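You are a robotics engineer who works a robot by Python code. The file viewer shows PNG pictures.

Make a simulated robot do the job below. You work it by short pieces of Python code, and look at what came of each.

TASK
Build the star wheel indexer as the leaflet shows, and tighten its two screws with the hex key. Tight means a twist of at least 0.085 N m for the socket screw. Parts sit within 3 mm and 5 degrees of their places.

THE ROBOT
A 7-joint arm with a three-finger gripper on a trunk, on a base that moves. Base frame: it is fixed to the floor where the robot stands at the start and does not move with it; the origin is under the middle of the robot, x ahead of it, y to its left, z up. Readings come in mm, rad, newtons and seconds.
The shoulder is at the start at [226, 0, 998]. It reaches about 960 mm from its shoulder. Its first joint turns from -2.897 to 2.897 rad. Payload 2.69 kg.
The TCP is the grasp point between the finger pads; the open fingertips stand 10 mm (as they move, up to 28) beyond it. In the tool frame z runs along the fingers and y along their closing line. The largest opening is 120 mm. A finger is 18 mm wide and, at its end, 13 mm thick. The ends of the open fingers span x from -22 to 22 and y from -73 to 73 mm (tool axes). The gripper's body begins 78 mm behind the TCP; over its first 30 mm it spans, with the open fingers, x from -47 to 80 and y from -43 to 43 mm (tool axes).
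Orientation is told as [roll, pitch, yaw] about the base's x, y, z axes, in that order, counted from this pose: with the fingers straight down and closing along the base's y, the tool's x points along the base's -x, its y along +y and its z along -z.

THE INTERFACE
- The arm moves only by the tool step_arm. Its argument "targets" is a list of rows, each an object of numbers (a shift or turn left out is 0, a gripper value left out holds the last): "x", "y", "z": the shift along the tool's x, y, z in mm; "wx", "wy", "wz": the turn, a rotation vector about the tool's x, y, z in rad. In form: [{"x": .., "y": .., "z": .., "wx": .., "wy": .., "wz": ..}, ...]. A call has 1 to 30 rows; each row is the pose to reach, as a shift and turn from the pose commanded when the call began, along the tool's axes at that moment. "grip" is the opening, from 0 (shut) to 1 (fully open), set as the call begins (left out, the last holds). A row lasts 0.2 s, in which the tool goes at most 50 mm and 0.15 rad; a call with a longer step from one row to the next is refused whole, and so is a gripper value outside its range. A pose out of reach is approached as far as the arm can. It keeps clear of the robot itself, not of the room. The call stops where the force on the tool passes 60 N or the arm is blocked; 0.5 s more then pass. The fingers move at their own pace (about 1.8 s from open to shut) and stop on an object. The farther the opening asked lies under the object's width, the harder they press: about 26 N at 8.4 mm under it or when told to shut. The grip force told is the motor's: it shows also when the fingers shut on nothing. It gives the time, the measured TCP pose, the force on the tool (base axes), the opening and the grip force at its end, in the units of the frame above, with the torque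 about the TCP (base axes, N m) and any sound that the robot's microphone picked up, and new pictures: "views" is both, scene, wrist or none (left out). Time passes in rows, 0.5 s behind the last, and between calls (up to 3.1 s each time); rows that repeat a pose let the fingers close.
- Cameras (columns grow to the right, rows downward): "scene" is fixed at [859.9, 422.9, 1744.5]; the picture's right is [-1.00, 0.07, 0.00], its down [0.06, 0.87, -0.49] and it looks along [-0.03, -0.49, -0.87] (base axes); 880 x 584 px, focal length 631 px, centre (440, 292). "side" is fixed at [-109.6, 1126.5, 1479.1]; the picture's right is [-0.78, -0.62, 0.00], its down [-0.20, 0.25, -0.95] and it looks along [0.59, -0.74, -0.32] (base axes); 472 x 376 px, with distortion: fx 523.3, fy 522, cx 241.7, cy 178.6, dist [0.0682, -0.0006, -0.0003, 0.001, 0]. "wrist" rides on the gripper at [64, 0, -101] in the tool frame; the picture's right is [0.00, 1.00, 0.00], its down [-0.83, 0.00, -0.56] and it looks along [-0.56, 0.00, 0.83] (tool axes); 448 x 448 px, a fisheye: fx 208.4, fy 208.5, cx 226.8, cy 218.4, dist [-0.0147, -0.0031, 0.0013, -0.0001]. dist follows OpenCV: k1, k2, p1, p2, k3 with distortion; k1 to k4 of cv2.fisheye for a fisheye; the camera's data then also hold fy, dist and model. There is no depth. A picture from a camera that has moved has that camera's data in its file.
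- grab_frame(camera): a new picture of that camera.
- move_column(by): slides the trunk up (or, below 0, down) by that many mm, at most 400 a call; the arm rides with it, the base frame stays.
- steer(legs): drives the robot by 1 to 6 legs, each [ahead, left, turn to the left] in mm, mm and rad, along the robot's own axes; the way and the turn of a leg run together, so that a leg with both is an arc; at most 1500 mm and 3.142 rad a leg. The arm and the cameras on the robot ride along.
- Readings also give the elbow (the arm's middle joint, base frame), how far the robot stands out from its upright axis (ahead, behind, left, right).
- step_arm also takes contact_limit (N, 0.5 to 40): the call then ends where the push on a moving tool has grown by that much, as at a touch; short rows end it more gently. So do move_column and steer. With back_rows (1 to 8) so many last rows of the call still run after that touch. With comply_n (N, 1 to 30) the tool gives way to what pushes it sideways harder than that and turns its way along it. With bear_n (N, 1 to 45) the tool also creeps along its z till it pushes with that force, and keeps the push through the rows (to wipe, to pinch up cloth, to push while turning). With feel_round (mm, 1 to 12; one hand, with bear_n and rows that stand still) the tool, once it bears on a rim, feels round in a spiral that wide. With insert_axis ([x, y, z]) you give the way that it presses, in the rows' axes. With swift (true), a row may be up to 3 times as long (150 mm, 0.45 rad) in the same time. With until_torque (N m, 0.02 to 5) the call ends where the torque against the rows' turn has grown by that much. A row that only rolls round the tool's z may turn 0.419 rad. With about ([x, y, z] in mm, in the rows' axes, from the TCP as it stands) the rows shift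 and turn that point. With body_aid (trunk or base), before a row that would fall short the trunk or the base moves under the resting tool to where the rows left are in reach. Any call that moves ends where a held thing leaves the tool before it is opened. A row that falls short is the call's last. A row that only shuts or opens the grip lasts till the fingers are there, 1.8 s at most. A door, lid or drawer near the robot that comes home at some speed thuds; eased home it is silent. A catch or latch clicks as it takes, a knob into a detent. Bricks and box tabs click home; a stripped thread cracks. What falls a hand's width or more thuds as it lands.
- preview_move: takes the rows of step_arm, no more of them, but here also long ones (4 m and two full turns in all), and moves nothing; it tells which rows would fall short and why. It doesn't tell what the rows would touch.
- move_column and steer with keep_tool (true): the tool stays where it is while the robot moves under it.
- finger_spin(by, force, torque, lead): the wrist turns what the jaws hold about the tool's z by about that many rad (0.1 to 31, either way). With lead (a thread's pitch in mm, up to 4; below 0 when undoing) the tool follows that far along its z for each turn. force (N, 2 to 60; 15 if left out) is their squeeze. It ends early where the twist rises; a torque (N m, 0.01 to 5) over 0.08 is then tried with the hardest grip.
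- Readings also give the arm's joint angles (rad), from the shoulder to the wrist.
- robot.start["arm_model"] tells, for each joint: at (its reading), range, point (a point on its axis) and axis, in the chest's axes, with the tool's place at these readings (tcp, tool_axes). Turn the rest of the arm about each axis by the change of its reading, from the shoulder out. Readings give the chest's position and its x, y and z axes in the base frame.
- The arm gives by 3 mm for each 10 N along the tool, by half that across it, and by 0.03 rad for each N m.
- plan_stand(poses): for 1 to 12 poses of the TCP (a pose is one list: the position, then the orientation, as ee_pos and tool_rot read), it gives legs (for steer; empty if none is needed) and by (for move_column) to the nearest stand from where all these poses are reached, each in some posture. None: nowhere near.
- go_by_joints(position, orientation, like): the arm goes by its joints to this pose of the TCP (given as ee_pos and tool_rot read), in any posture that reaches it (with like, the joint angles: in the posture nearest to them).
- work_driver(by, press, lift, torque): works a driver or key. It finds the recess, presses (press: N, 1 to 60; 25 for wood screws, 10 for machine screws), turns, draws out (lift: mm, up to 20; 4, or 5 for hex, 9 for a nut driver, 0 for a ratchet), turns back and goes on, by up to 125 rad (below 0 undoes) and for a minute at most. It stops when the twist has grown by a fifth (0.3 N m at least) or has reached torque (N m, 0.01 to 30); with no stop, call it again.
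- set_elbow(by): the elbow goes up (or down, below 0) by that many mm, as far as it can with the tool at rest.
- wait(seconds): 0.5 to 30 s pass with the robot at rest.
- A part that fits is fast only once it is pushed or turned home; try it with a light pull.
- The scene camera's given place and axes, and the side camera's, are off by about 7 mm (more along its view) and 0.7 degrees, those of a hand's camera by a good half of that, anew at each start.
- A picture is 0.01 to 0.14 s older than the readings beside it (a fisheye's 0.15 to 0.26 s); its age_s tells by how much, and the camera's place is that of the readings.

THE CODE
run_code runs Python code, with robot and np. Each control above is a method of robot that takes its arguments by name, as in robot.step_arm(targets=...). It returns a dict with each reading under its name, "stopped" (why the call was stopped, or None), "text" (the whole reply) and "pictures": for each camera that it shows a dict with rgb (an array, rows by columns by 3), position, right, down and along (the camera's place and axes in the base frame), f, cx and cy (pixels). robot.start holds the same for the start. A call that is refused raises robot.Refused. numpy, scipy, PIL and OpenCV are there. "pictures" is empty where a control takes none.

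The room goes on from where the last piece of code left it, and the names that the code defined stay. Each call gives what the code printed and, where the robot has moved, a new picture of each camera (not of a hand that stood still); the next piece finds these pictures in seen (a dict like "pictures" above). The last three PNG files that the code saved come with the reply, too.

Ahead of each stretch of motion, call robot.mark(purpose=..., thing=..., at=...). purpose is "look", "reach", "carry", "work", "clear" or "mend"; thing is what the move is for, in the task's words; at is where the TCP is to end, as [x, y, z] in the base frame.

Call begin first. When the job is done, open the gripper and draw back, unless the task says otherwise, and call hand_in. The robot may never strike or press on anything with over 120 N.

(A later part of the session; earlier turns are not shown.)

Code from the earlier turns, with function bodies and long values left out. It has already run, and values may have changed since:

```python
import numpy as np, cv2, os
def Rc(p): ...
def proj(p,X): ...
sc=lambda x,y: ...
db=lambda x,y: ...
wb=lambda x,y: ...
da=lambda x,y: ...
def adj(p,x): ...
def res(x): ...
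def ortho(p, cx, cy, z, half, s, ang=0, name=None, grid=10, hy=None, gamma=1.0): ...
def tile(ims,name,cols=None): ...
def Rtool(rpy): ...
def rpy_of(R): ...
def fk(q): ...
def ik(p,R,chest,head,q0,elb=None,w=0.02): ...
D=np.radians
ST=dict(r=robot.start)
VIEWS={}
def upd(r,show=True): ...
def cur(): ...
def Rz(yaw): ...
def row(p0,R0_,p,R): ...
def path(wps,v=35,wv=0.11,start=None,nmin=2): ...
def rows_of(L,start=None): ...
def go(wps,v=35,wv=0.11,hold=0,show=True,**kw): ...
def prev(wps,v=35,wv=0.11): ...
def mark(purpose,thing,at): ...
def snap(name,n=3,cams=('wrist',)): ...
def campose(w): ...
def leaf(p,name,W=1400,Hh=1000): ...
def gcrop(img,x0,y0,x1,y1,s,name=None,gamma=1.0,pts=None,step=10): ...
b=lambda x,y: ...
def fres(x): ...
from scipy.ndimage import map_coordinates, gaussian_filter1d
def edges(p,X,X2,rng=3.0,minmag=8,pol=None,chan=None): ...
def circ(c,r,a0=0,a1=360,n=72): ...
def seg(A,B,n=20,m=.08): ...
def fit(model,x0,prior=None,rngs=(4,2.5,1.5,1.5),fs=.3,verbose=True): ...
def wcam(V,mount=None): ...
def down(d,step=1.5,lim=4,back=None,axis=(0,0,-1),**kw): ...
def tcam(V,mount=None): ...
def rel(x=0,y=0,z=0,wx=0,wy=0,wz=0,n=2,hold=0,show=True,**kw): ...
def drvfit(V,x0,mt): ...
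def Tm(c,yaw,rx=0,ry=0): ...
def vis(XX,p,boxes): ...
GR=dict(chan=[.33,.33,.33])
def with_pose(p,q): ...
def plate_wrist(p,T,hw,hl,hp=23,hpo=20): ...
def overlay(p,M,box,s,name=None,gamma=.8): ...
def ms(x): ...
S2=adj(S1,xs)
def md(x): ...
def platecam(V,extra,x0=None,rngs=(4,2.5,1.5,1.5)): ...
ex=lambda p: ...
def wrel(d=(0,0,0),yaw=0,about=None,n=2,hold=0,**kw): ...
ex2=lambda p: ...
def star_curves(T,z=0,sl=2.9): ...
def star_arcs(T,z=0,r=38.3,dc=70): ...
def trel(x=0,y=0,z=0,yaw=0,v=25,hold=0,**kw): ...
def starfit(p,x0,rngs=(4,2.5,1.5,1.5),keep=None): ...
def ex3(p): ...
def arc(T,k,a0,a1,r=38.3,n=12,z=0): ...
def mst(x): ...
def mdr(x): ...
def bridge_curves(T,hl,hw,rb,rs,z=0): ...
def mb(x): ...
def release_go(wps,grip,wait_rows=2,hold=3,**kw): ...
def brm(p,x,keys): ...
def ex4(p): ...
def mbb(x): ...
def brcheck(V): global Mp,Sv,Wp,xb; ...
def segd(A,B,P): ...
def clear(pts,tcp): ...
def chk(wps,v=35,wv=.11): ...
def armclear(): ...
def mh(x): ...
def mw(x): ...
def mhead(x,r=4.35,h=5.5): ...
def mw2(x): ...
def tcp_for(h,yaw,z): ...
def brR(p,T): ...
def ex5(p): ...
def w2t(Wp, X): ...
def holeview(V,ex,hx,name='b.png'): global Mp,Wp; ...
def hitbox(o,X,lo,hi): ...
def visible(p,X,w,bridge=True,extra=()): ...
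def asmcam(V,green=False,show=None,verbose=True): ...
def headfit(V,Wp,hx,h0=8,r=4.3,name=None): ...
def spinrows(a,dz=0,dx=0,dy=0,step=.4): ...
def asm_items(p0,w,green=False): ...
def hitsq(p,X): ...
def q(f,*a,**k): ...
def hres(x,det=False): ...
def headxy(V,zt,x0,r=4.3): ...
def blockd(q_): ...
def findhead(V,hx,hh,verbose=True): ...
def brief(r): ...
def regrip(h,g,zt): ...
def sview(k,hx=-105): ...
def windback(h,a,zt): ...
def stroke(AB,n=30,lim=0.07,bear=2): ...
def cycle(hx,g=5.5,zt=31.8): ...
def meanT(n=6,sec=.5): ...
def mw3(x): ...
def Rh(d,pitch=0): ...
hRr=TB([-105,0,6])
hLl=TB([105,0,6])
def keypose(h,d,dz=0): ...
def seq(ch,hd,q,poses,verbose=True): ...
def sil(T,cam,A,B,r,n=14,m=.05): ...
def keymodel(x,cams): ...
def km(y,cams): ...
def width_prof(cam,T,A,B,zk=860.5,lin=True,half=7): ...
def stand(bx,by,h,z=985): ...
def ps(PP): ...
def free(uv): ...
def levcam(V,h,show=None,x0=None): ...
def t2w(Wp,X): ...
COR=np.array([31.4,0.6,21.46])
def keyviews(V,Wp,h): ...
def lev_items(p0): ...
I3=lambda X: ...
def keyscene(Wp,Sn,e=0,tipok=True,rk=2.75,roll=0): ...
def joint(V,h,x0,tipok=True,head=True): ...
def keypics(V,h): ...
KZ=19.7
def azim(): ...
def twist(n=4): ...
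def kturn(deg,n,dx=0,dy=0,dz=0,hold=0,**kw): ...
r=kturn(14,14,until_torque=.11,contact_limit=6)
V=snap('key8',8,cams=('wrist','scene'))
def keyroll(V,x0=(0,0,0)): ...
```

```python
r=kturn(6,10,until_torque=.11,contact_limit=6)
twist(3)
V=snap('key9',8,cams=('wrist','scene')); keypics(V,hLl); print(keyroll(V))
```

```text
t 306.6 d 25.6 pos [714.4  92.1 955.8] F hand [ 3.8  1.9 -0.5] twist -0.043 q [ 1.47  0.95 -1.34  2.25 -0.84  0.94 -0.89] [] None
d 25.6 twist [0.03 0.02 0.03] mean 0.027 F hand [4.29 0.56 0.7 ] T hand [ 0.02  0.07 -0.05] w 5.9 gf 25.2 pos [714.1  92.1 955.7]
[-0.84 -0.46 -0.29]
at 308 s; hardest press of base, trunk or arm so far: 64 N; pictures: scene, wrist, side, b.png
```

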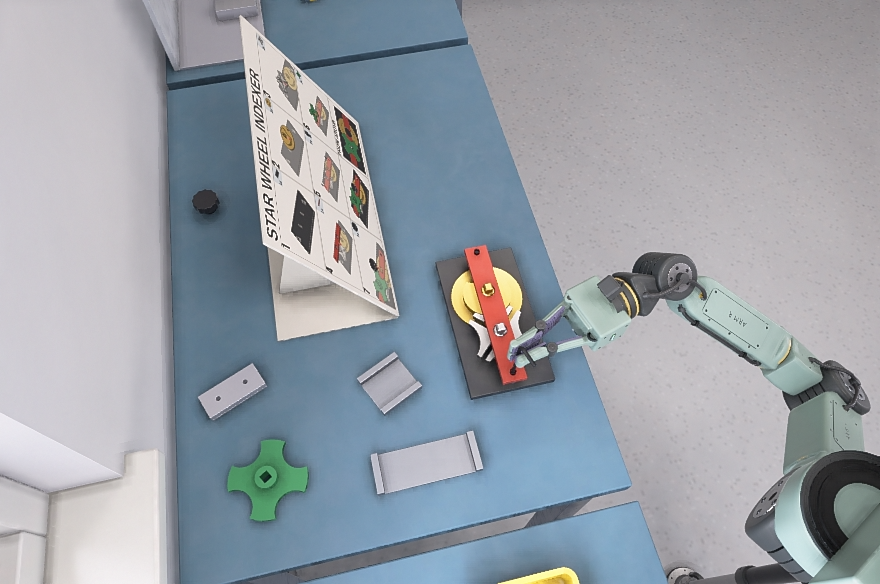

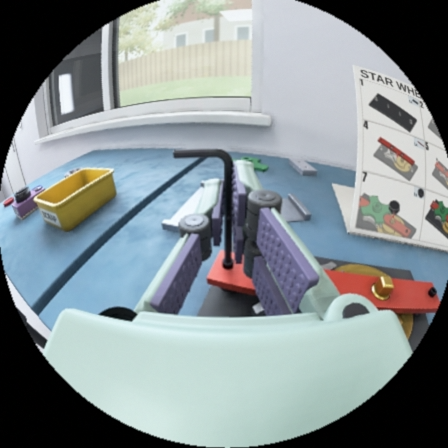

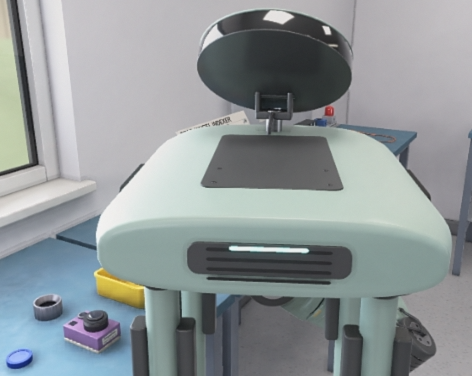

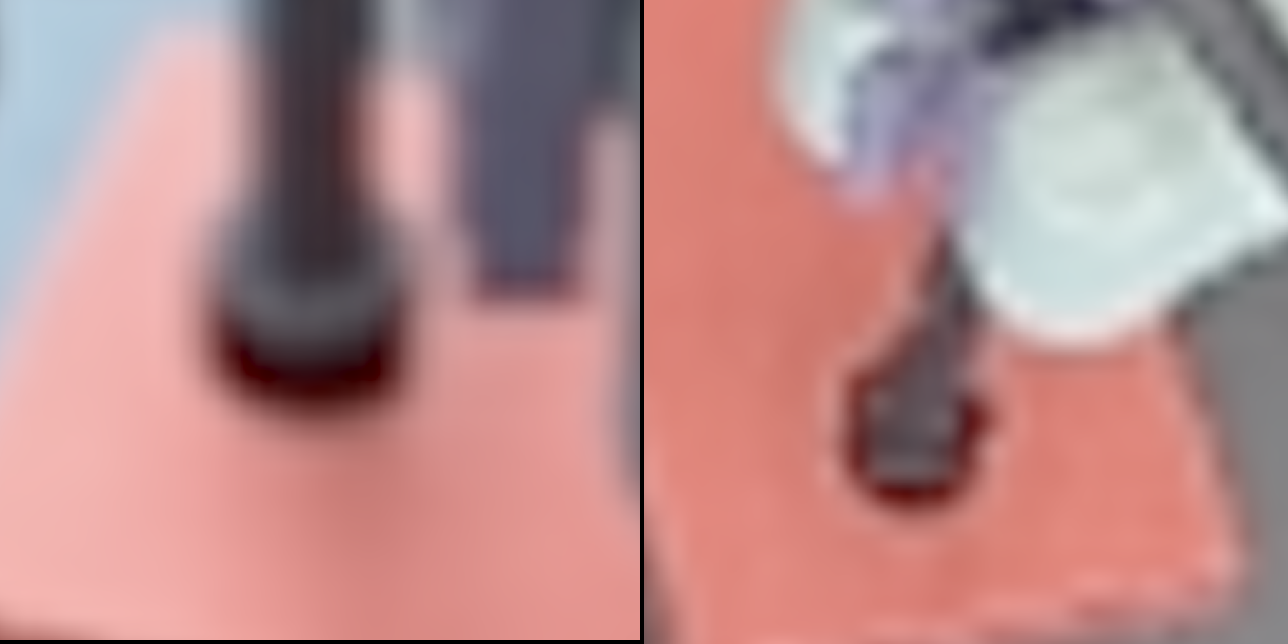

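```python
r=kturn(12,16,until_torque=.11,contact_limit=6)
twist(3)
V=snap('key10',8,cams=('wrist','scene')); keypics(V,hLl); print(keyroll(V))
```

```text
t 311.6 d 13.8 pos [714.5  95.5 956. ] F hand [0.2 0.8 1.9] twist 0.035 q [ 1.61  0.98 -1.44  2.42 -1.02  0.72 -0.74] [] None
d 13.7 twist [-0.03  0.02  0.02] mean 0.004 F hand [0.29 1.4  2.65] T hand [-0.02  0.18 -0.06] w 5.9 gf 25.0 pos [714.5  95.5 955.9]
[-3.53 -0.36 -0.25]
at 313 s; hardest press of base, trunk or arm so far: 64 N; pictures: scene, wrist, side, b.png
```

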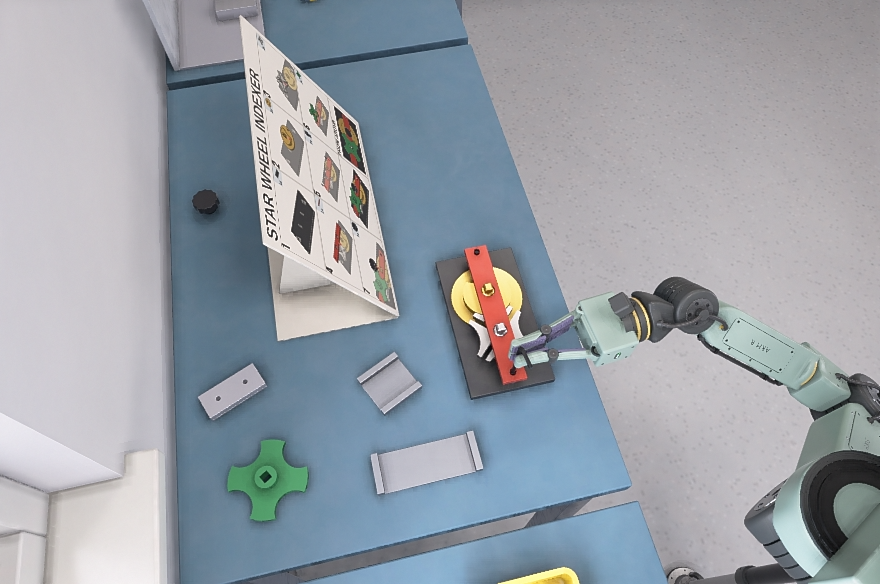

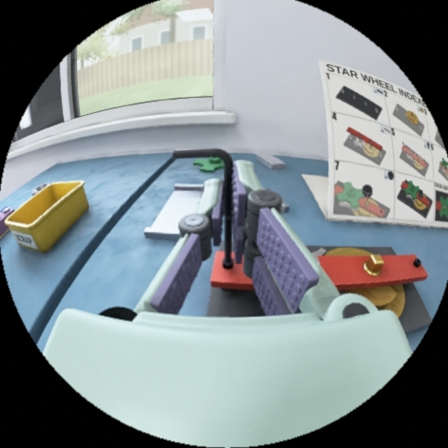

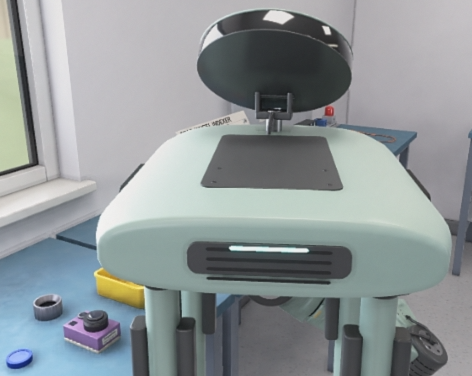

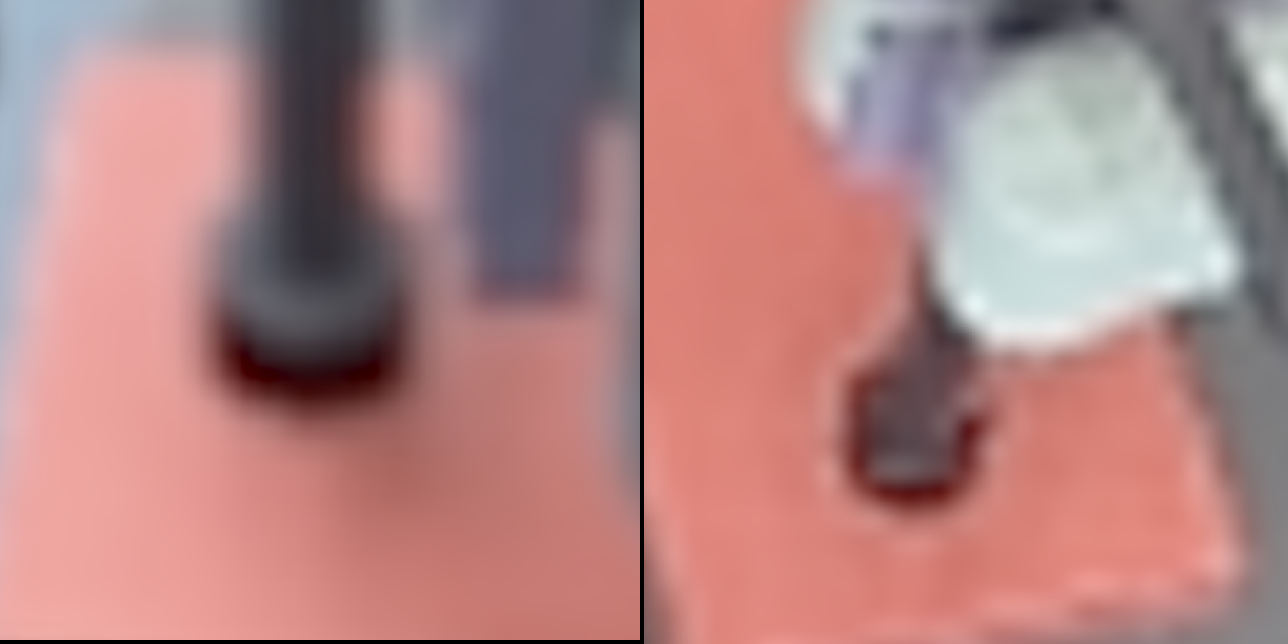

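```python
T=[dict(x=-.6*i,z=min(.7,.25*i),y=min(.3,.1*i)) for i in range(1,9)]
r=upd(robot.step_arm(targets=T,contact_limit=5))
twist(2)
V=snap('key11',8,cams=('wrist','scene')); keypics(V,hLl); print(keyroll(V))
```

```text
t 314.3 pos [714.3, 95.4, 955.9] rot [144.39  89.67 -21.94] F [0.6, 1.2, 0.1] T [0.0, 0.01, 0.01] w 5.9 gf 24.7 stop stopped in row 3: the force on the tool changed by as much as was asked; the commanded pose now lies on the row's line, as far along as the tool got
   q [ 1.61  0.98 -1.44  2.42 -1.02  0.72 -0.74] elb [188.7, 164.8, 787.2] chest [369.2, 435.7, 984.0]
   > joints allow a turn about the tool's z of: [4.887, -2.443]
   > hardest press of base, trunk or arm so far: 64 N
   > stops so far: 2
   > stopped in row 3: the force on the tool changed by as much as was asked; the commanded pose now lies on the row's line, as far along as the tool got
d 13.4 twist [0.02 0.01] mean 0.014 F hand [0.54 1.48 3.4 ] T hand [-0.01  0.17 -0.07] w 5.9 gf 24.9 pos [714.4  95.5 955.9]
[-3.28 -0.4  -0.24]
at 315 s; hardest press of base, trunk or arm so far: 64 N; pictures: scene, wrist, side, b.png
```

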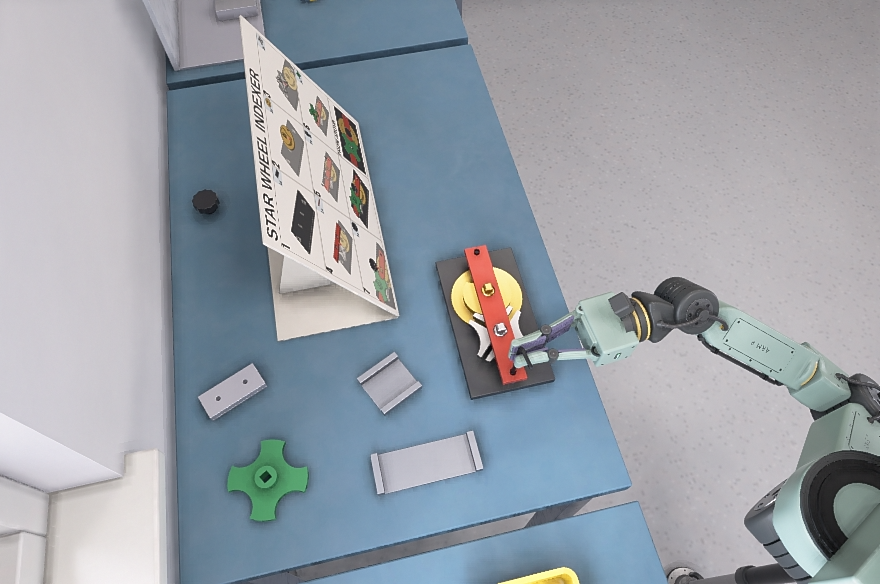

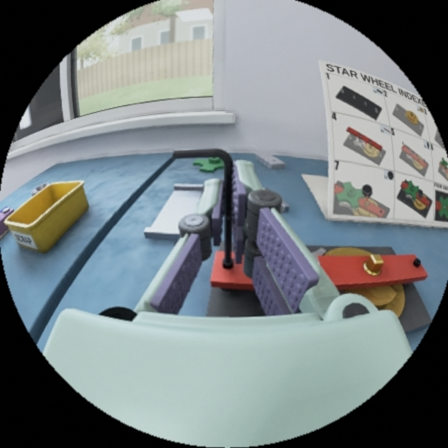

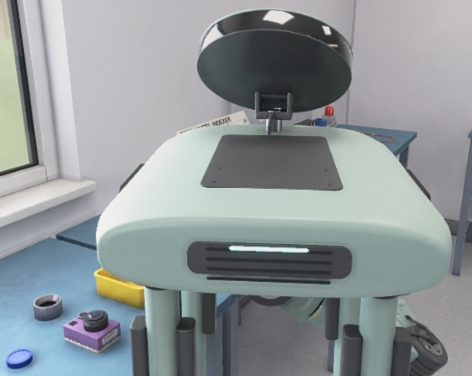

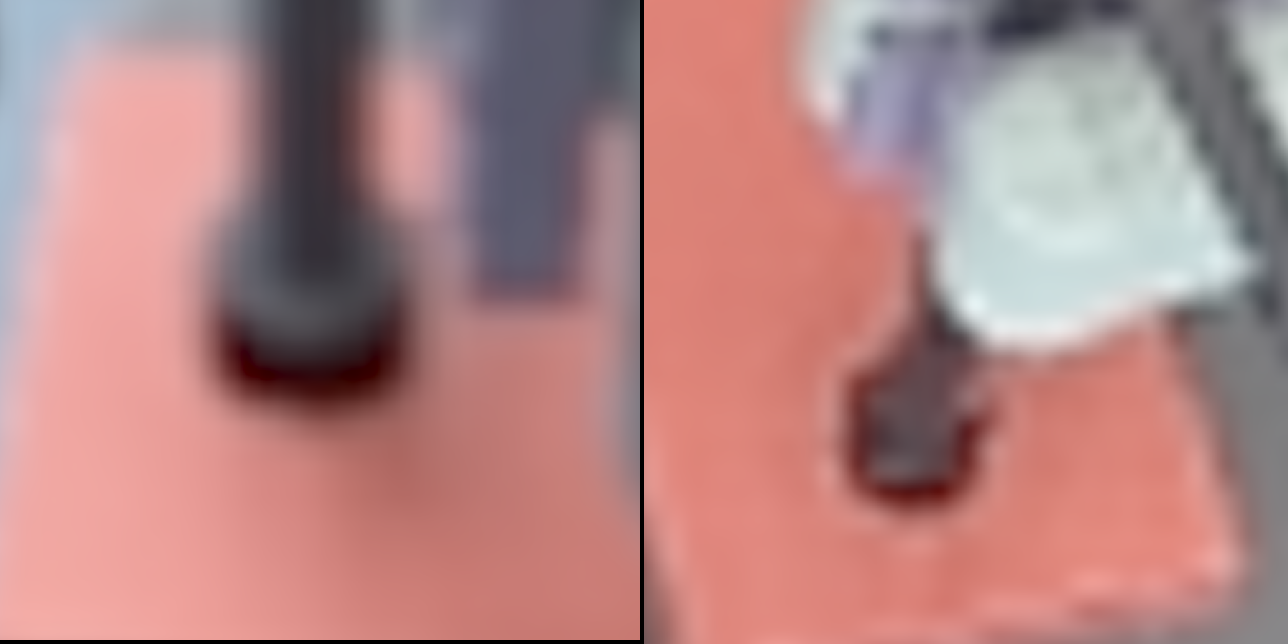

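```python
T=[dict(wx=float(-D(10)*(i+1)/14),x=float(-1.3*min(1,(i+1)/3)),z=float(.8*min(1,(i+1)/4)),y=float(.3*min(1,(i+1)/4))) for i in range(14)]
r=upd(robot.step_arm(targets=T,about=[0,0,KZ],until_torque=.14))
twist(4)
V=snap('key12',8,cams=('wrist','scene')); keypics(V,hLl); print(keyroll(V))
```

```text
t 318.3 pos [712.6, 97.7, 956.3] rot [176.7   89.5    0.63] F [0.6, -0.2, 6.2] T [-0.02, -0.1, 0.01] w 5.9 gf 24.7 stop None
   q [ 1.7   1.08 -1.54  2.55 -1.25  0.48 -0.53] elb [160.7, 179.5, 816.3] chest [369.0, 435.9, 984.2]
   > joints allow a turn about the tool's z of: [5.76, -2.618]
   > hardest press of base, trunk or arm so far: 64 N
   > stops so far: 2
d 3.8 twist [ 0.    0.03 -0.03 -0.01] mean -0.001 F hand [5.84 0.86 1.1 ] T hand [-0.02  0.17 -0.07] w 5.9 gf 25.0 pos [712.7  98.  956.3]
[-12.03  -0.19  -0.16]
at 320 s; hardest press of base, trunk or arm so far: 64 N; pictures: scene, wrist, side, b.png
```

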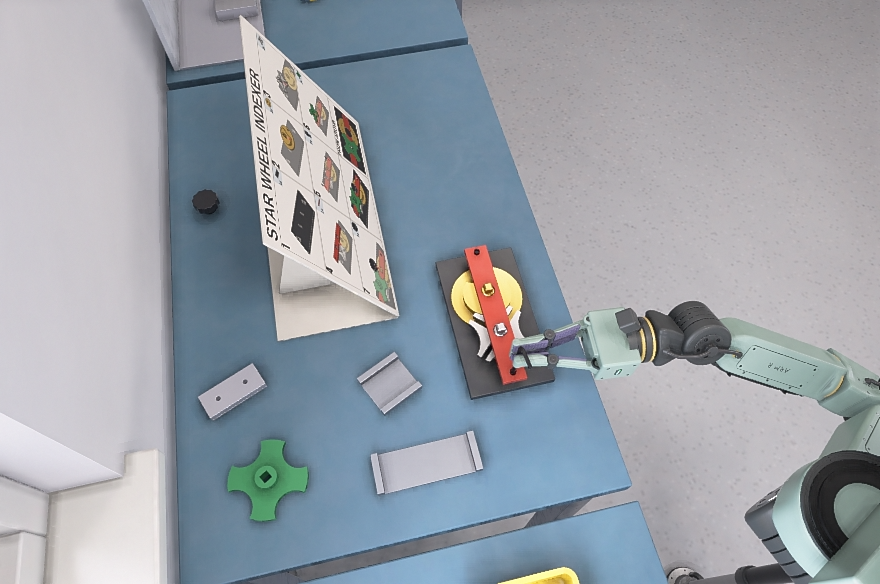

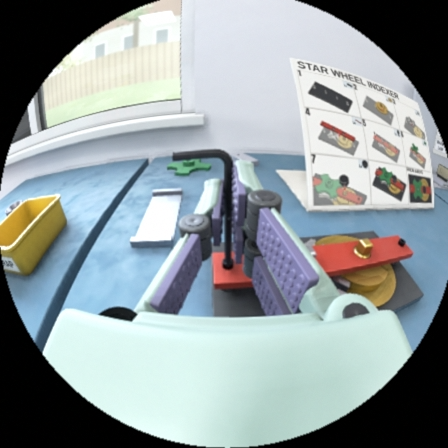

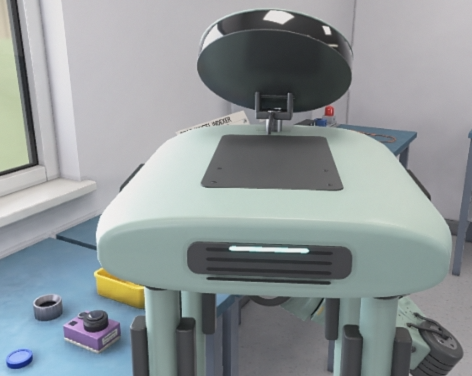

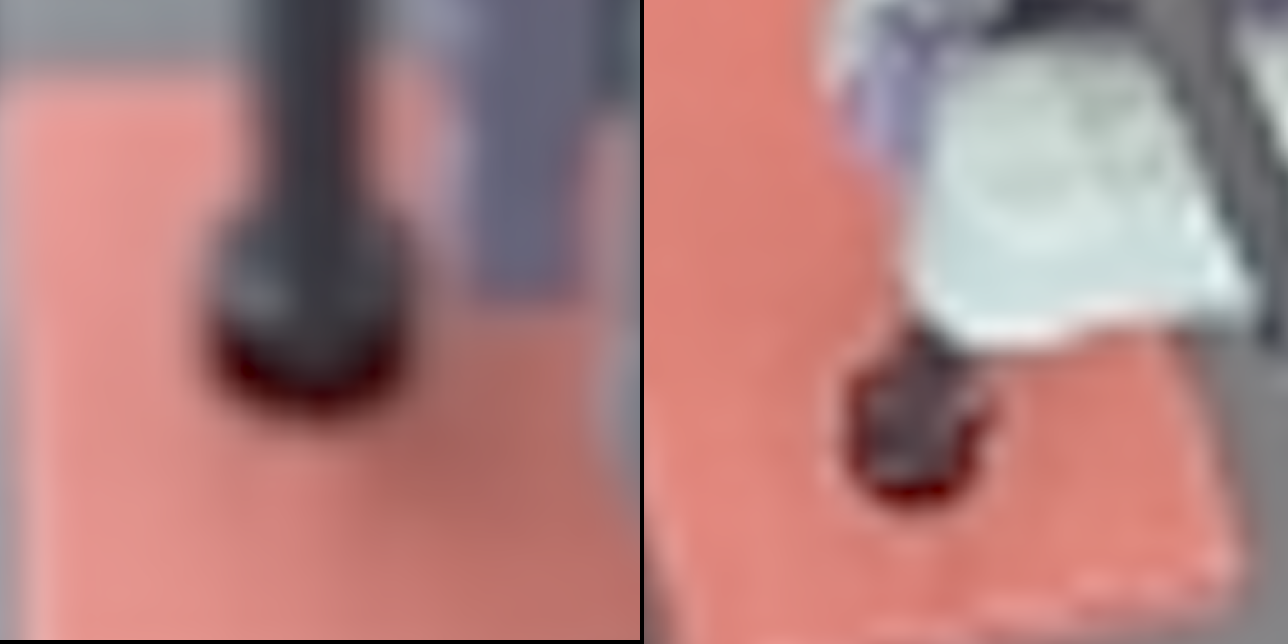

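```python
r=robot.grab_frame(camera='wrist'); print([k for k in r if k!='rgb'], r.get('text'))
for k in('key3','key6','key9','key10','key11','key12'): print(k,keyroll(VIEWS[k]),VIEWS[k]['width'])
tile([gcrop(VIEWS[k]['wrist']['rgb'],165,140,275,280,5,None,.7) for k in('key6','key12')],'a.png')
q0=np.array(ST['r']['joint angles']); r=ST['r']; ch=np.array(r['chest position']); hd=np.arctan2(r['chest axes'][0][1],r['chest axes'][0][0])
o=seq(ch,hd,q0,[cur(),keypose(hLl,6,30),keypose(hRr,32,30),keypose(hRr,32),keypose(hRr,0),keypose(hRr,-20),keypose(hRr,-35),keypose(hRr,-45),keypose(hRr,-55)])
```

```text
['stopped', 'text', 'taken', 'pictures'] taken
key3 [ 0.53 -0.2  -0.06] 5.9
key6 [ 1.49 -0.34 -0.24] 5.9
key9 [-0.84 -0.46 -0.29] 5.9
key10 [-3.53 -0.36 -0.25] 5.9
key11 [-3.28 -0.4  -0.24] 5.9
key12 [-12.03  -0.19  -0.16] 5.9
[713.  98. 956.] e 0.0 [ 1.7   1.09 -1.54  2.55 -1.25  0.47 -0.53] elb [157. 178. 818.] wr [478.  83. 954.] blk 135.1
[711.  98. 983.] e 0.0 [ 1.65  1.12 -1.42  2.53 -1.17  0.52 -0.5 ] elb [160. 161. 831.] wr [477.  74. 983.] blk 132.8
[ 746. -118.  983.] e 0.0 [ 0.97  1.18 -1.04  1.34 -0.61  1.38 -1.18] elb [332.  25. 865.] wr [ 546. -243.  983.] blk 136.8
[ 746. -118.  953.] e 0.0 [ 0.97  1.14 -1.06  1.34 -0.63  1.39 -1.22] elb [332.  31. 850.] wr [ 546. -243.  953.] blk 139.6
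[ 743. -107.  953.] e 0.0 [ 1.33  1.05 -1.26  1.93 -1.02  0.68 -0.85] elb [239.  93. 816.] wr [ 507. -107.  953.] blk 139.5
[ 744. -100.  953.] e 0.0 [ 1.43  1.06 -1.39  2.21 -2.    0.43  0.09] elb [216. 113. 813.] wr [523. -20. 953.] blk 138.1
[746. -96. 953.] e 0.0 [ 1.31  0.76 -1.27  2.36 -2.61  0.79  0.39] elb [286. 137. 730.] wr [553.  39. 953.] blk 159.8
[748. -93. 953.] e 0.1 [ 0.82  0.37 -0.79  2.41 -2.86  1.06  0.13] elb [416. 199. 657.] wr [582.  73. 953.] blk 179.0
[751. -91. 953.] e 23.7 [-1.24  1.75  1.84  2.42 -2.86  1.2  -1.93] elb [ 778.  416. 1039.] wr [623. 108. 927.] blk 82.9
at 320 s; hardest press of base, trunk or arm so far: 64 N; pictures: a.png
```

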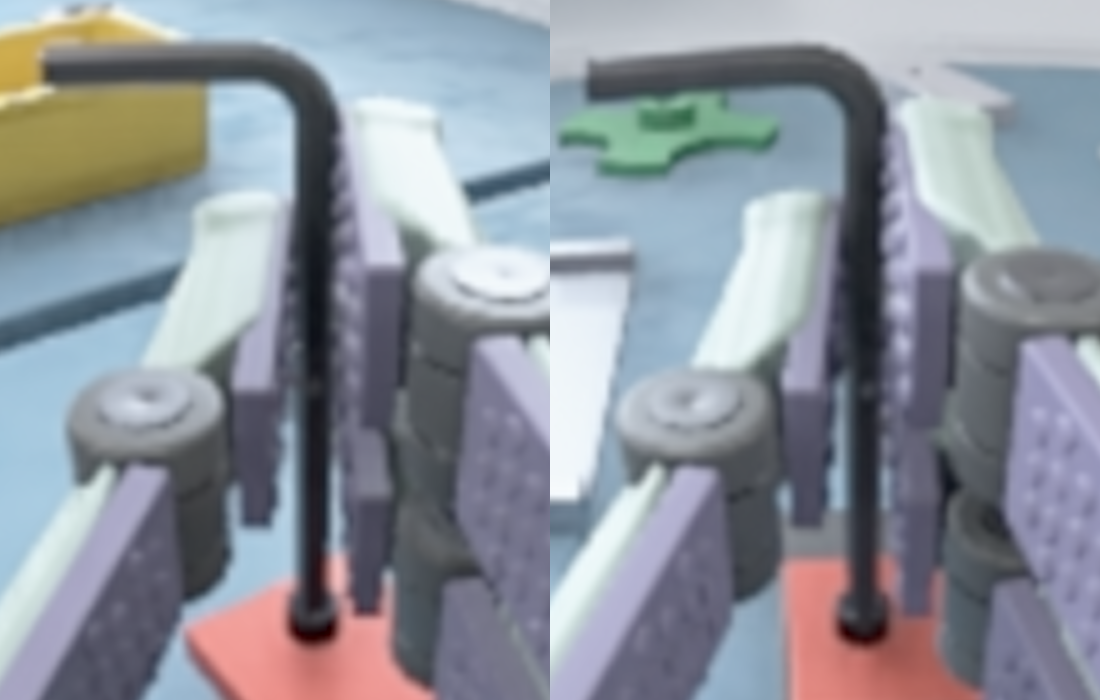

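```python
p,R=cur(); a0=azim(); S_=p+KZ*R[:,2]; print('axis now',S_, 'axis at first insertion',VIEWS['key6']['p']+KZ*VIEWS['key6']['R'][:,2])
S6=VIEWS['key6']['p']+KZ*VIEWS['key6']['R'][:,2]
def kp(S,d,dz): R=Rh(d); return S+[0,0,dz]-KZ*R[:,2],R
mark('work','left screw',kp(S6,72,8)[0])
W=[(p+[0,0,7],R),kp(S_,a0+10,11),kp((S_+S6)/2,40,12),kp(S6,62,11),kp(S6,72,8.5)]
r=go(W,v=6,wv=.11,hold=3)
V=snap('key13',12,cams=('wrist','scene')); print(keyroll(V,(-.2,0,0)))
keypics(V,hLl)
tile([gcrop(VIEWS[k]['wrist']['rgb'],212,252,244,284,20,None,.6) for k in('key5','key13')],'c.png')
u,v=proj(S2,hLl)[0]; tile([gcrop(VIEWS[k]['scene']['rgb'],u-12,v-18,u+16,v+10,23,None,.6) for k in('key5','key13')],'b.png')
print(r['ft_torque'])
```

```text
axis now [732.36  99.29 956.46] axis at first insertion [732.38 102.34 956.11]
t 323.9 pos [727.2, 83.7, 962.7] rot [-75.57  89.73 176.3 ] F [-0.3, 0.3, 0.0] T [-0.03, 0.05, -0.01] w 5.9 gf 24.9 stop None
   q [ 0.9   1.11 -1.16  1.63 -0.43  1.68 -1.16] elb [358.6, 30.4, 838.9] chest [368.6, 436.2, 984.5]
   > mean force: [0.3, -0.37, -0.05]
   > joints allow a turn about the tool's z of: [5.236, -2.269]
   > hardest press of base, trunk or arm so far: 64 N
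   > stops so far: 2
[-6.16 -0.97 -0.25]
[-0.03, 0.05, -0.01]
at 324 s; hardest press of base, trunk or arm so far: 64 N; pictures: scene, wrist, side, c.png, b.png
```

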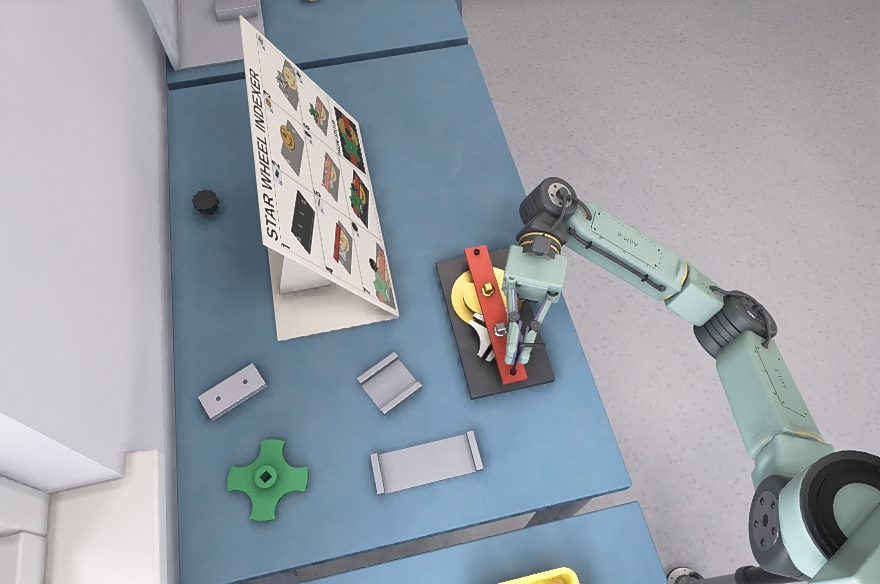

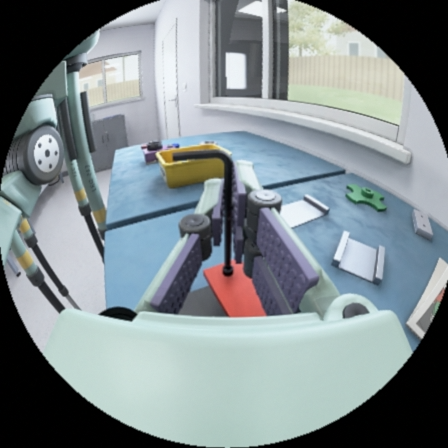

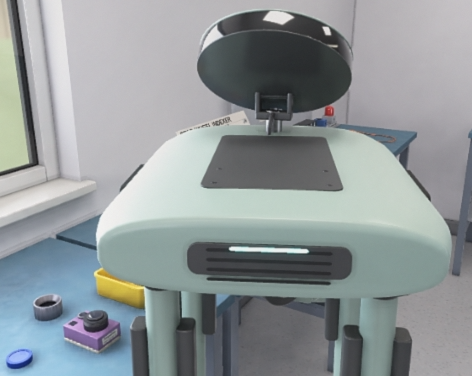

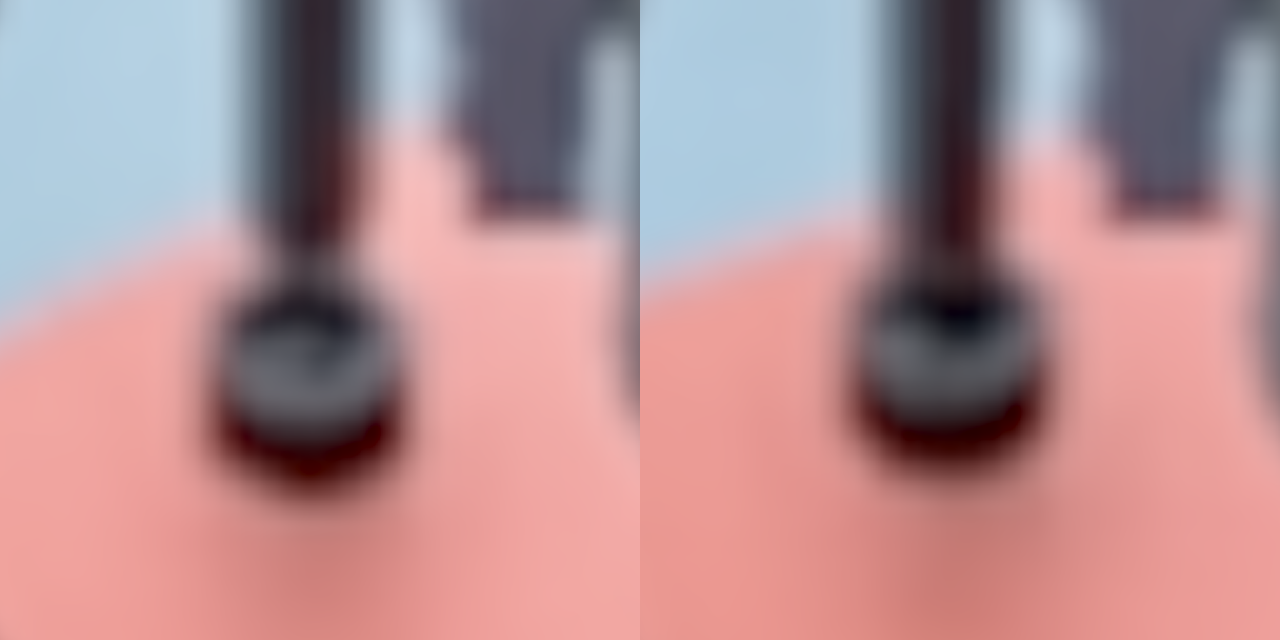

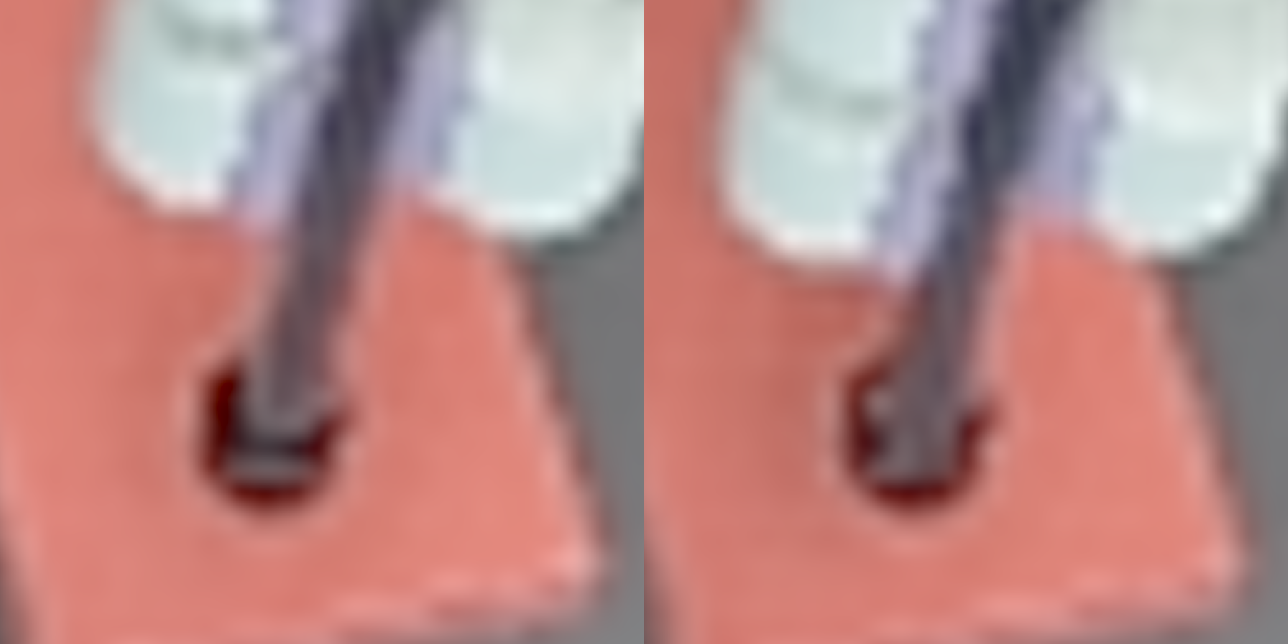

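```python
def shortaz(V,h,az0,zc=None,show=None):
    Sn=dict(S2); Sn['rgb']=V['scene']['rgb']; zc=zc or V['p'][2]+25.5
    def m(x):
        w=np.array([np.cos(x[0]),np.sin(x[0]),0]); B=np.array([h[0]+x[1],h[1]+x[2],zc]); C=B+33.7*w
        return [(Sn,XX,{}) for XX in sil(I3,Sn,B+10*w,C-1.5*w,2.7,16)]
    best=None
    for da in(-8,0,8):
        x=fit(m,[D(az0+da),0,0],prior=lambda x:np.r_[x[1:]/1.0],rngs=(2.5,1.5,1.2),verbose=False); n=sum(len(e[0]) for e in fit.E)
        if best is None or n>best[0]: best=(n,x)
    x=best[1]; u,v=proj(S2,[h[0],h[1],zc])[0]
    im=overlay(Sn,m(x),(u-15,v-30,u+35,v+20),8,show)
    R=V['R']; d=np.degrees(np.arctan2(R[1,2],R[0,2])); return round(np.degrees(x[0])-90,1),round(d,1),x[1:].round(1),im
ims=[]
for k,a in(('key6',62),('key7',45),('key8',31),('key9',26),('key10',17),('key11',17),('key12',16),('key13',80)):
    o=shortaz(VIEWS[k],hLl,a+90); print(k,'key az',o[0],'hand',o[1],'lag',round(o[0]-o[1],1),o[2]); ims.append(o[3])
tile(ims,'a.png',4)
tile([gcrop(VIEWS[k]['wrist']['rgb'],168,140,240,170,10,None,.7) for k in('key6','key12','key13')],'b.png',1)
```

```text
key6 key az 65.9 hand 62.9 lag 3.0 [0.1 0.4]
key7 key az 48.5 hand 45.5 lag 3.0 [0.1 0.1]
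key8 key az 33.5 hand 31.6 lag 1.9 [-0.2 -0.1]
key9 key az 26.1 hand 25.6 lag 0.5 [-0.8 -0.4]
key10 key az 15.9 hand 13.7 lag 2.2 [-0.9 -0.2]
key11 key az 16.0 hand 13.4 lag 2.6 [-0.9 -0.3]
key12 key az 15.2 hand 3.8 lag 11.4 [-0.9 -0.2]
key13 key az 76.9 hand 71.9 lag 5.0 [-0.1 -0.4]
at 324 s; hardest press of base, trunk or arm so far: 64 N; pictures: a.png, b.png
```

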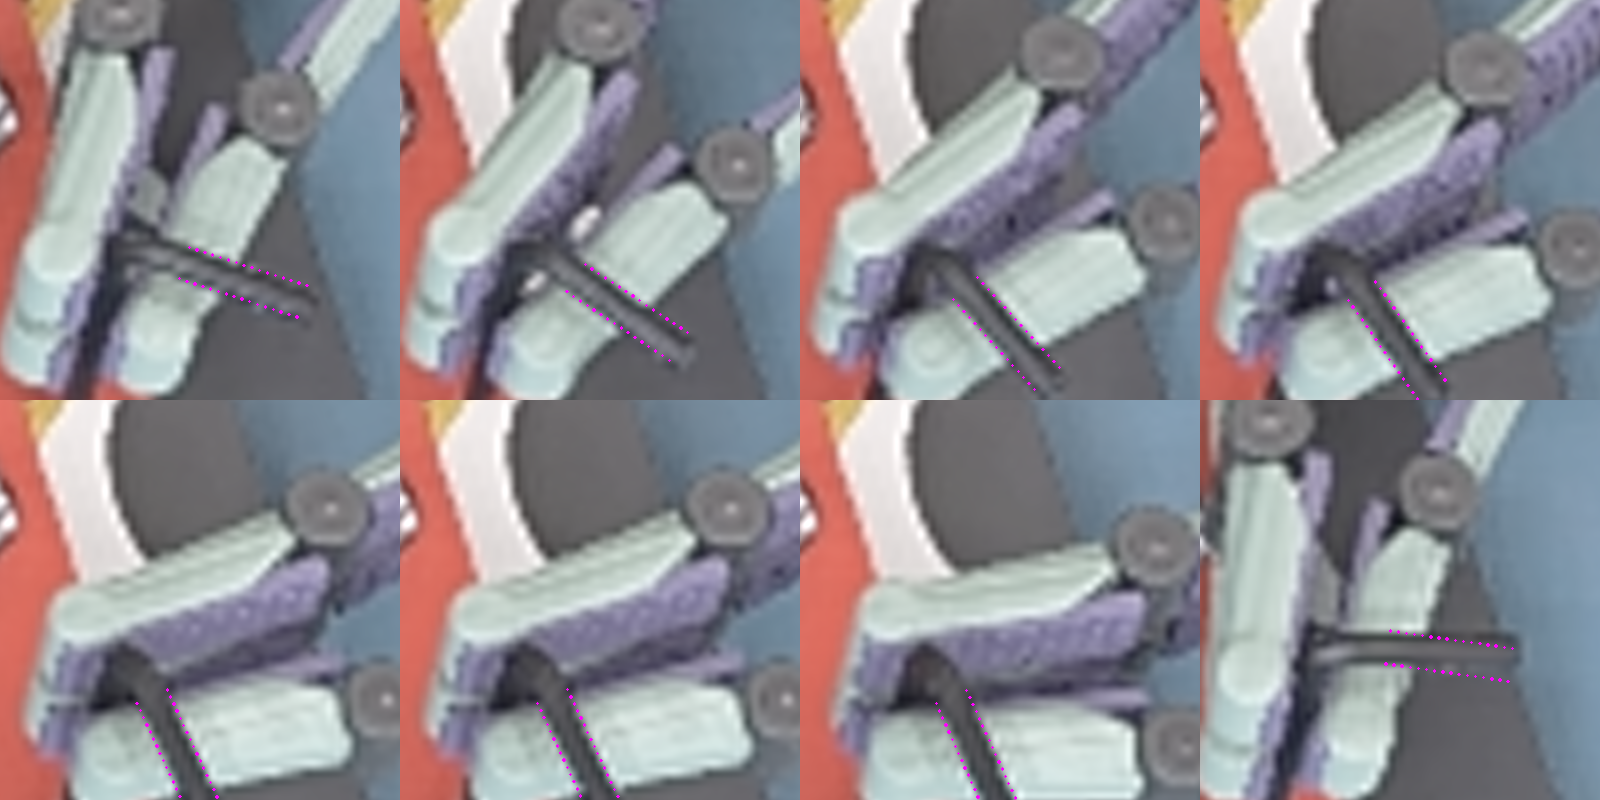

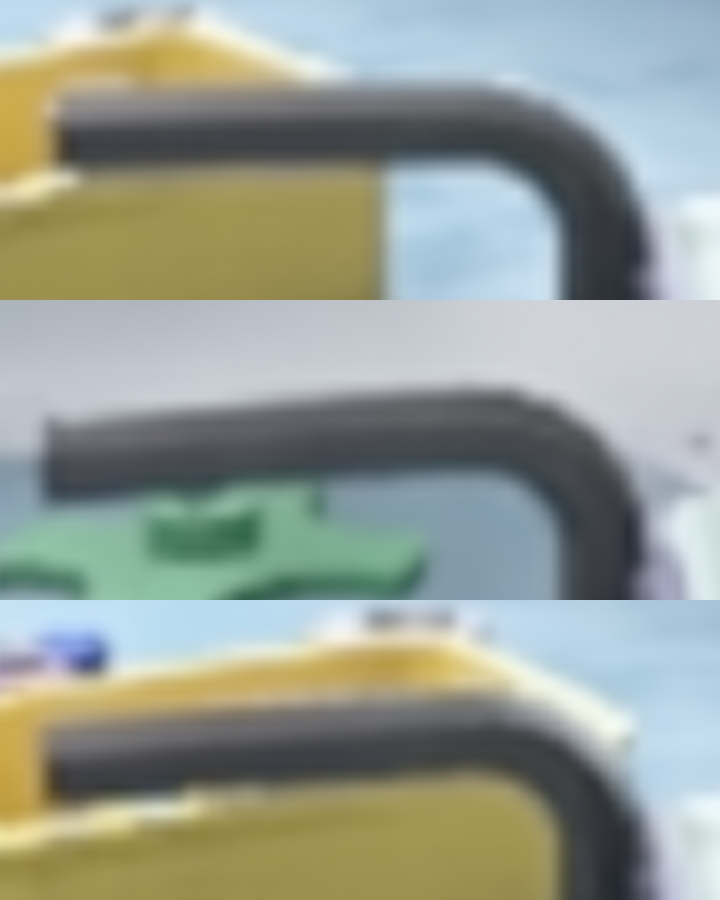

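```python
def fingershift(Va,Vb,h):
    """shift of the finger ends in the scene picture from Va to Vb, after turning about the key; in mm along/across the view"""
    ims=[]
    for V in(Va,Vb):
        R=V['R']; d=np.arctan2(R[1,2],R[0,2]); Sn=dict(S2); Sn['rgb']=V['scene']['rgb']
        ims.append(ortho(Sn,h[0],h[1],965,30,8,ang=d,grid=10))
    return ims
a=fingershift(VIEWS['key6'],VIEWS['key13'],hLl); b=fingershift(VIEWS['key5'],VIEWS['key13'],hLl)
def cornerfit(V,h,lag,zc):
    Sn=dict(S2); Sn['rgb']=V['scene']['rgb']; R=V['R']; d=np.arctan2(R[1,2],R[0,2]); az=d+D(lag+90); w=np.array([np.cos(az),np.sin(az),0]); n=np.array([w[1],-w[0],0]); out=[]
    for t0,t1 in((8,16),(16,24),(24,31)):
        s=np.arange(-7,7.01,.1); P=np.array([h[0],h[1],zc])+np.linspace(t0,t1,20)[:,None]*w
        uv=proj(S2,(P[:,None,:]+s[None,:,None]*n).reshape(-1,3)); g=np.asarray(Sn['rgb'],float).mean(2)
        pr=map_coordinates(g,[uv[:,1],uv[:,0]],order=3).reshape(20,-1).mean(0); dd=np.gradient(gaussian_filter1d(pr,2)); i=dd[:70].argmin(); j=dd[70:].argmax()+70
        out.append((round(s[i],1),round(s[j],1),round((s[i]+s[j])/2,2)))
    return out
for k,lag in(('key5',0),('key6',0),('key7',0),('key8',0),('key12',11.5),('key13',11.5)):
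    print(k,VIEWS[k]['p'][2],[tuple(map(float,o)) for o in cornerfit(VIEWS[k],hLl,lag,982)])
def headv(V):
    g=np.asarray(V['wrist']['rgb'],float)[...,0]; vv=np.arange(255,300,.05); pr=np.mean([map_coordinates(g,[vv,np.full_like(vv,u)],order=3) for u in np.arange(226,229.1,.5)],0)
    dd=np.gradient(gaussian_filter1d(pr,4)); j=dd.argmax(); vb=vv[j]
    uu=np.arange(217,238,.05)
    def cen(v0,v1):
        pr=np.mean([map_coordinates(g,[np.full_like(uu,v),uu],order=3) for v in np.arange(v0,v1,.5)],0); dd=np.gradient(gaussian_filter1d(pr,4)); return round((uu[dd.argmin()]+uu[dd.argmax()])/2,2)
    return round(vb,2),cen(vb-6.5,vb-3),cen(250,256)
for k in('key5','key6','key7','key8','key9','key10','key12','key13'): print(k,headv(VIEWS[k]))
tile([b[0],a[0],a[1]],'a.png')
```

```text
key5 964.8 [(-6.6, -0.0, -3.3), (-6.6, -0.0, -3.3), (-1.9, -0.0, -0.95)]
key6 956.1 [(-3.3, 2.9, -0.2), (-3.2, 3.1, -0.05), (-3.3, -0.0, -1.65)]
key7 956.2 [(-3.6, 2.5, -0.55), (-3.6, 2.5, -0.55), (-3.7, 3.3, -0.2)]
key8 955.9 [(-3.4, 2.5, -0.45), (-3.4, 2.3, -0.55), (-3.6, 2.5, -0.55)]
key12 956.3 [(-3.8, 1.7, -1.05), (-3.6, 1.7, -0.95), (-3.4, 1.9, -0.75)]
key13 962.7 [(-4.7, 1.2, -1.75), (-5.0, 0.9, -2.05), (-5.4, 0.6, -2.4)]
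key5 (np.float64(277.05), np.float64(227.43), np.float64(227.5))
key6 (np.float64(268.95), np.float64(227.53), np.float64(232.58))
key7 (np.float64(269.0), np.float64(227.4), np.float64(232.53))
key8 (np.float64(269.05), np.float64(227.4), np.float64(227.53))
key9 (np.float64(268.9), np.float64(227.43), np.float64(227.58))
key10 (np.float64(268.7), np.float64(227.48), np.float64(227.65))
key12 (np.float64(269.3), np.float64(227.38), np.float64(227.45))
key13 (np.float64(275.85), np.float64(227.45), np.float64(227.35))
at 324 s; hardest press of base, trunk or arm so far: 64 N; pictures: a.png
```

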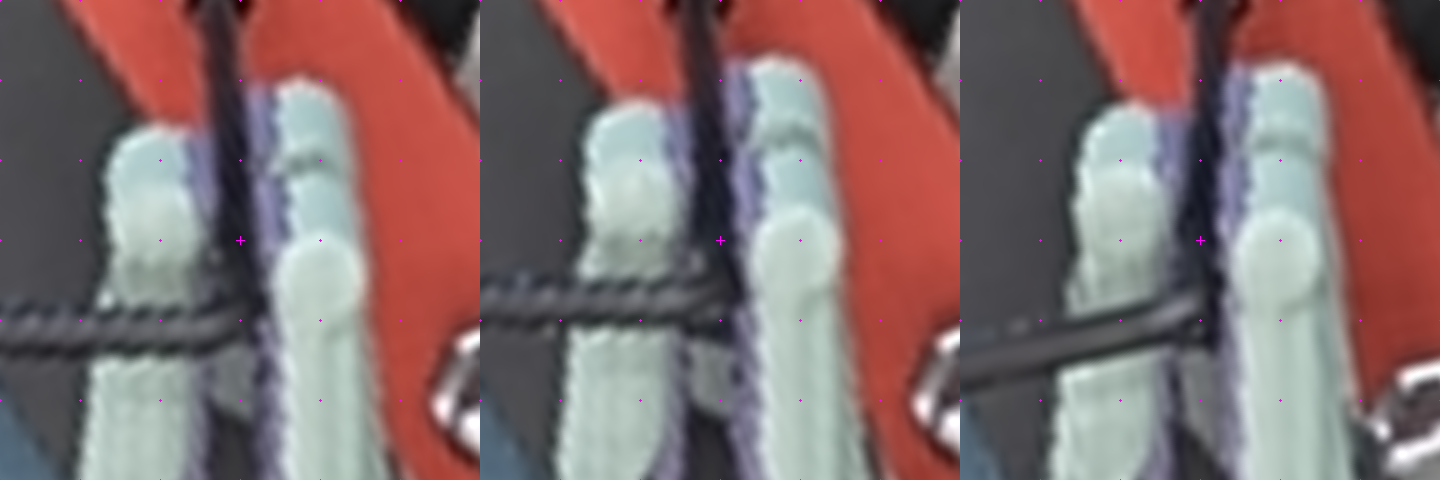

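```python
T=[dict(x=-.3,z=-1.0),dict(x=-1.2,z=-1.8),dict(x=-2,z=-1.8)]+[dict(x=-2-.75*i,z=-1.8) for i in range(1,9)]
r=upd(robot.step_arm(targets=T,contact_limit=3.5))
twist(2)
V=snap('key14',10,cams=('wrist','scene')); keypics(V,hLl); print(headv(V),cornerfit(V,hLl,11.5,982))
```

```text
t 326.3 pos [727.4, 81.8, 955.0] rot [-104.34   89.9   147.31] F [1.8, -0.7, 3.4] T [0.03, -0.12, -0.05] w 5.9 gf 25.5 stop None
   q [ 0.9   1.1  -1.16  1.63 -0.44  1.68 -1.18] elb [356.4, 33.3, 832.7] chest [368.5, 436.3, 984.6]
   > joints allow a turn about the tool's z of: [5.236, -2.269]
   > hardest press of base, trunk or arm so far: 64 N
   > stops so far: 2
d 71.9 twist [-0.   -0.01] mean -0.006 F hand [3.41 1.22 0.56] T hand [-0.03  0.05 -0.08] w 5.9 gf 24.5 pos [727.4  81.8 955. ]
(np.float64(269.4), np.float64(227.5), np.float64(232.48)) [(np.float64(-3.3), np.float64(2.6), np.float64(-0.35)), (np.float64(-3.6), np.float64(2.5), np.float64(-0.55)), (np.float64(-3.9), np.float64(2.0), np.float64(-0.95))]
at 327 s; hardest press of base, trunk or arm so far: 64 N; pictures: scene, wrist, side, b.png
```

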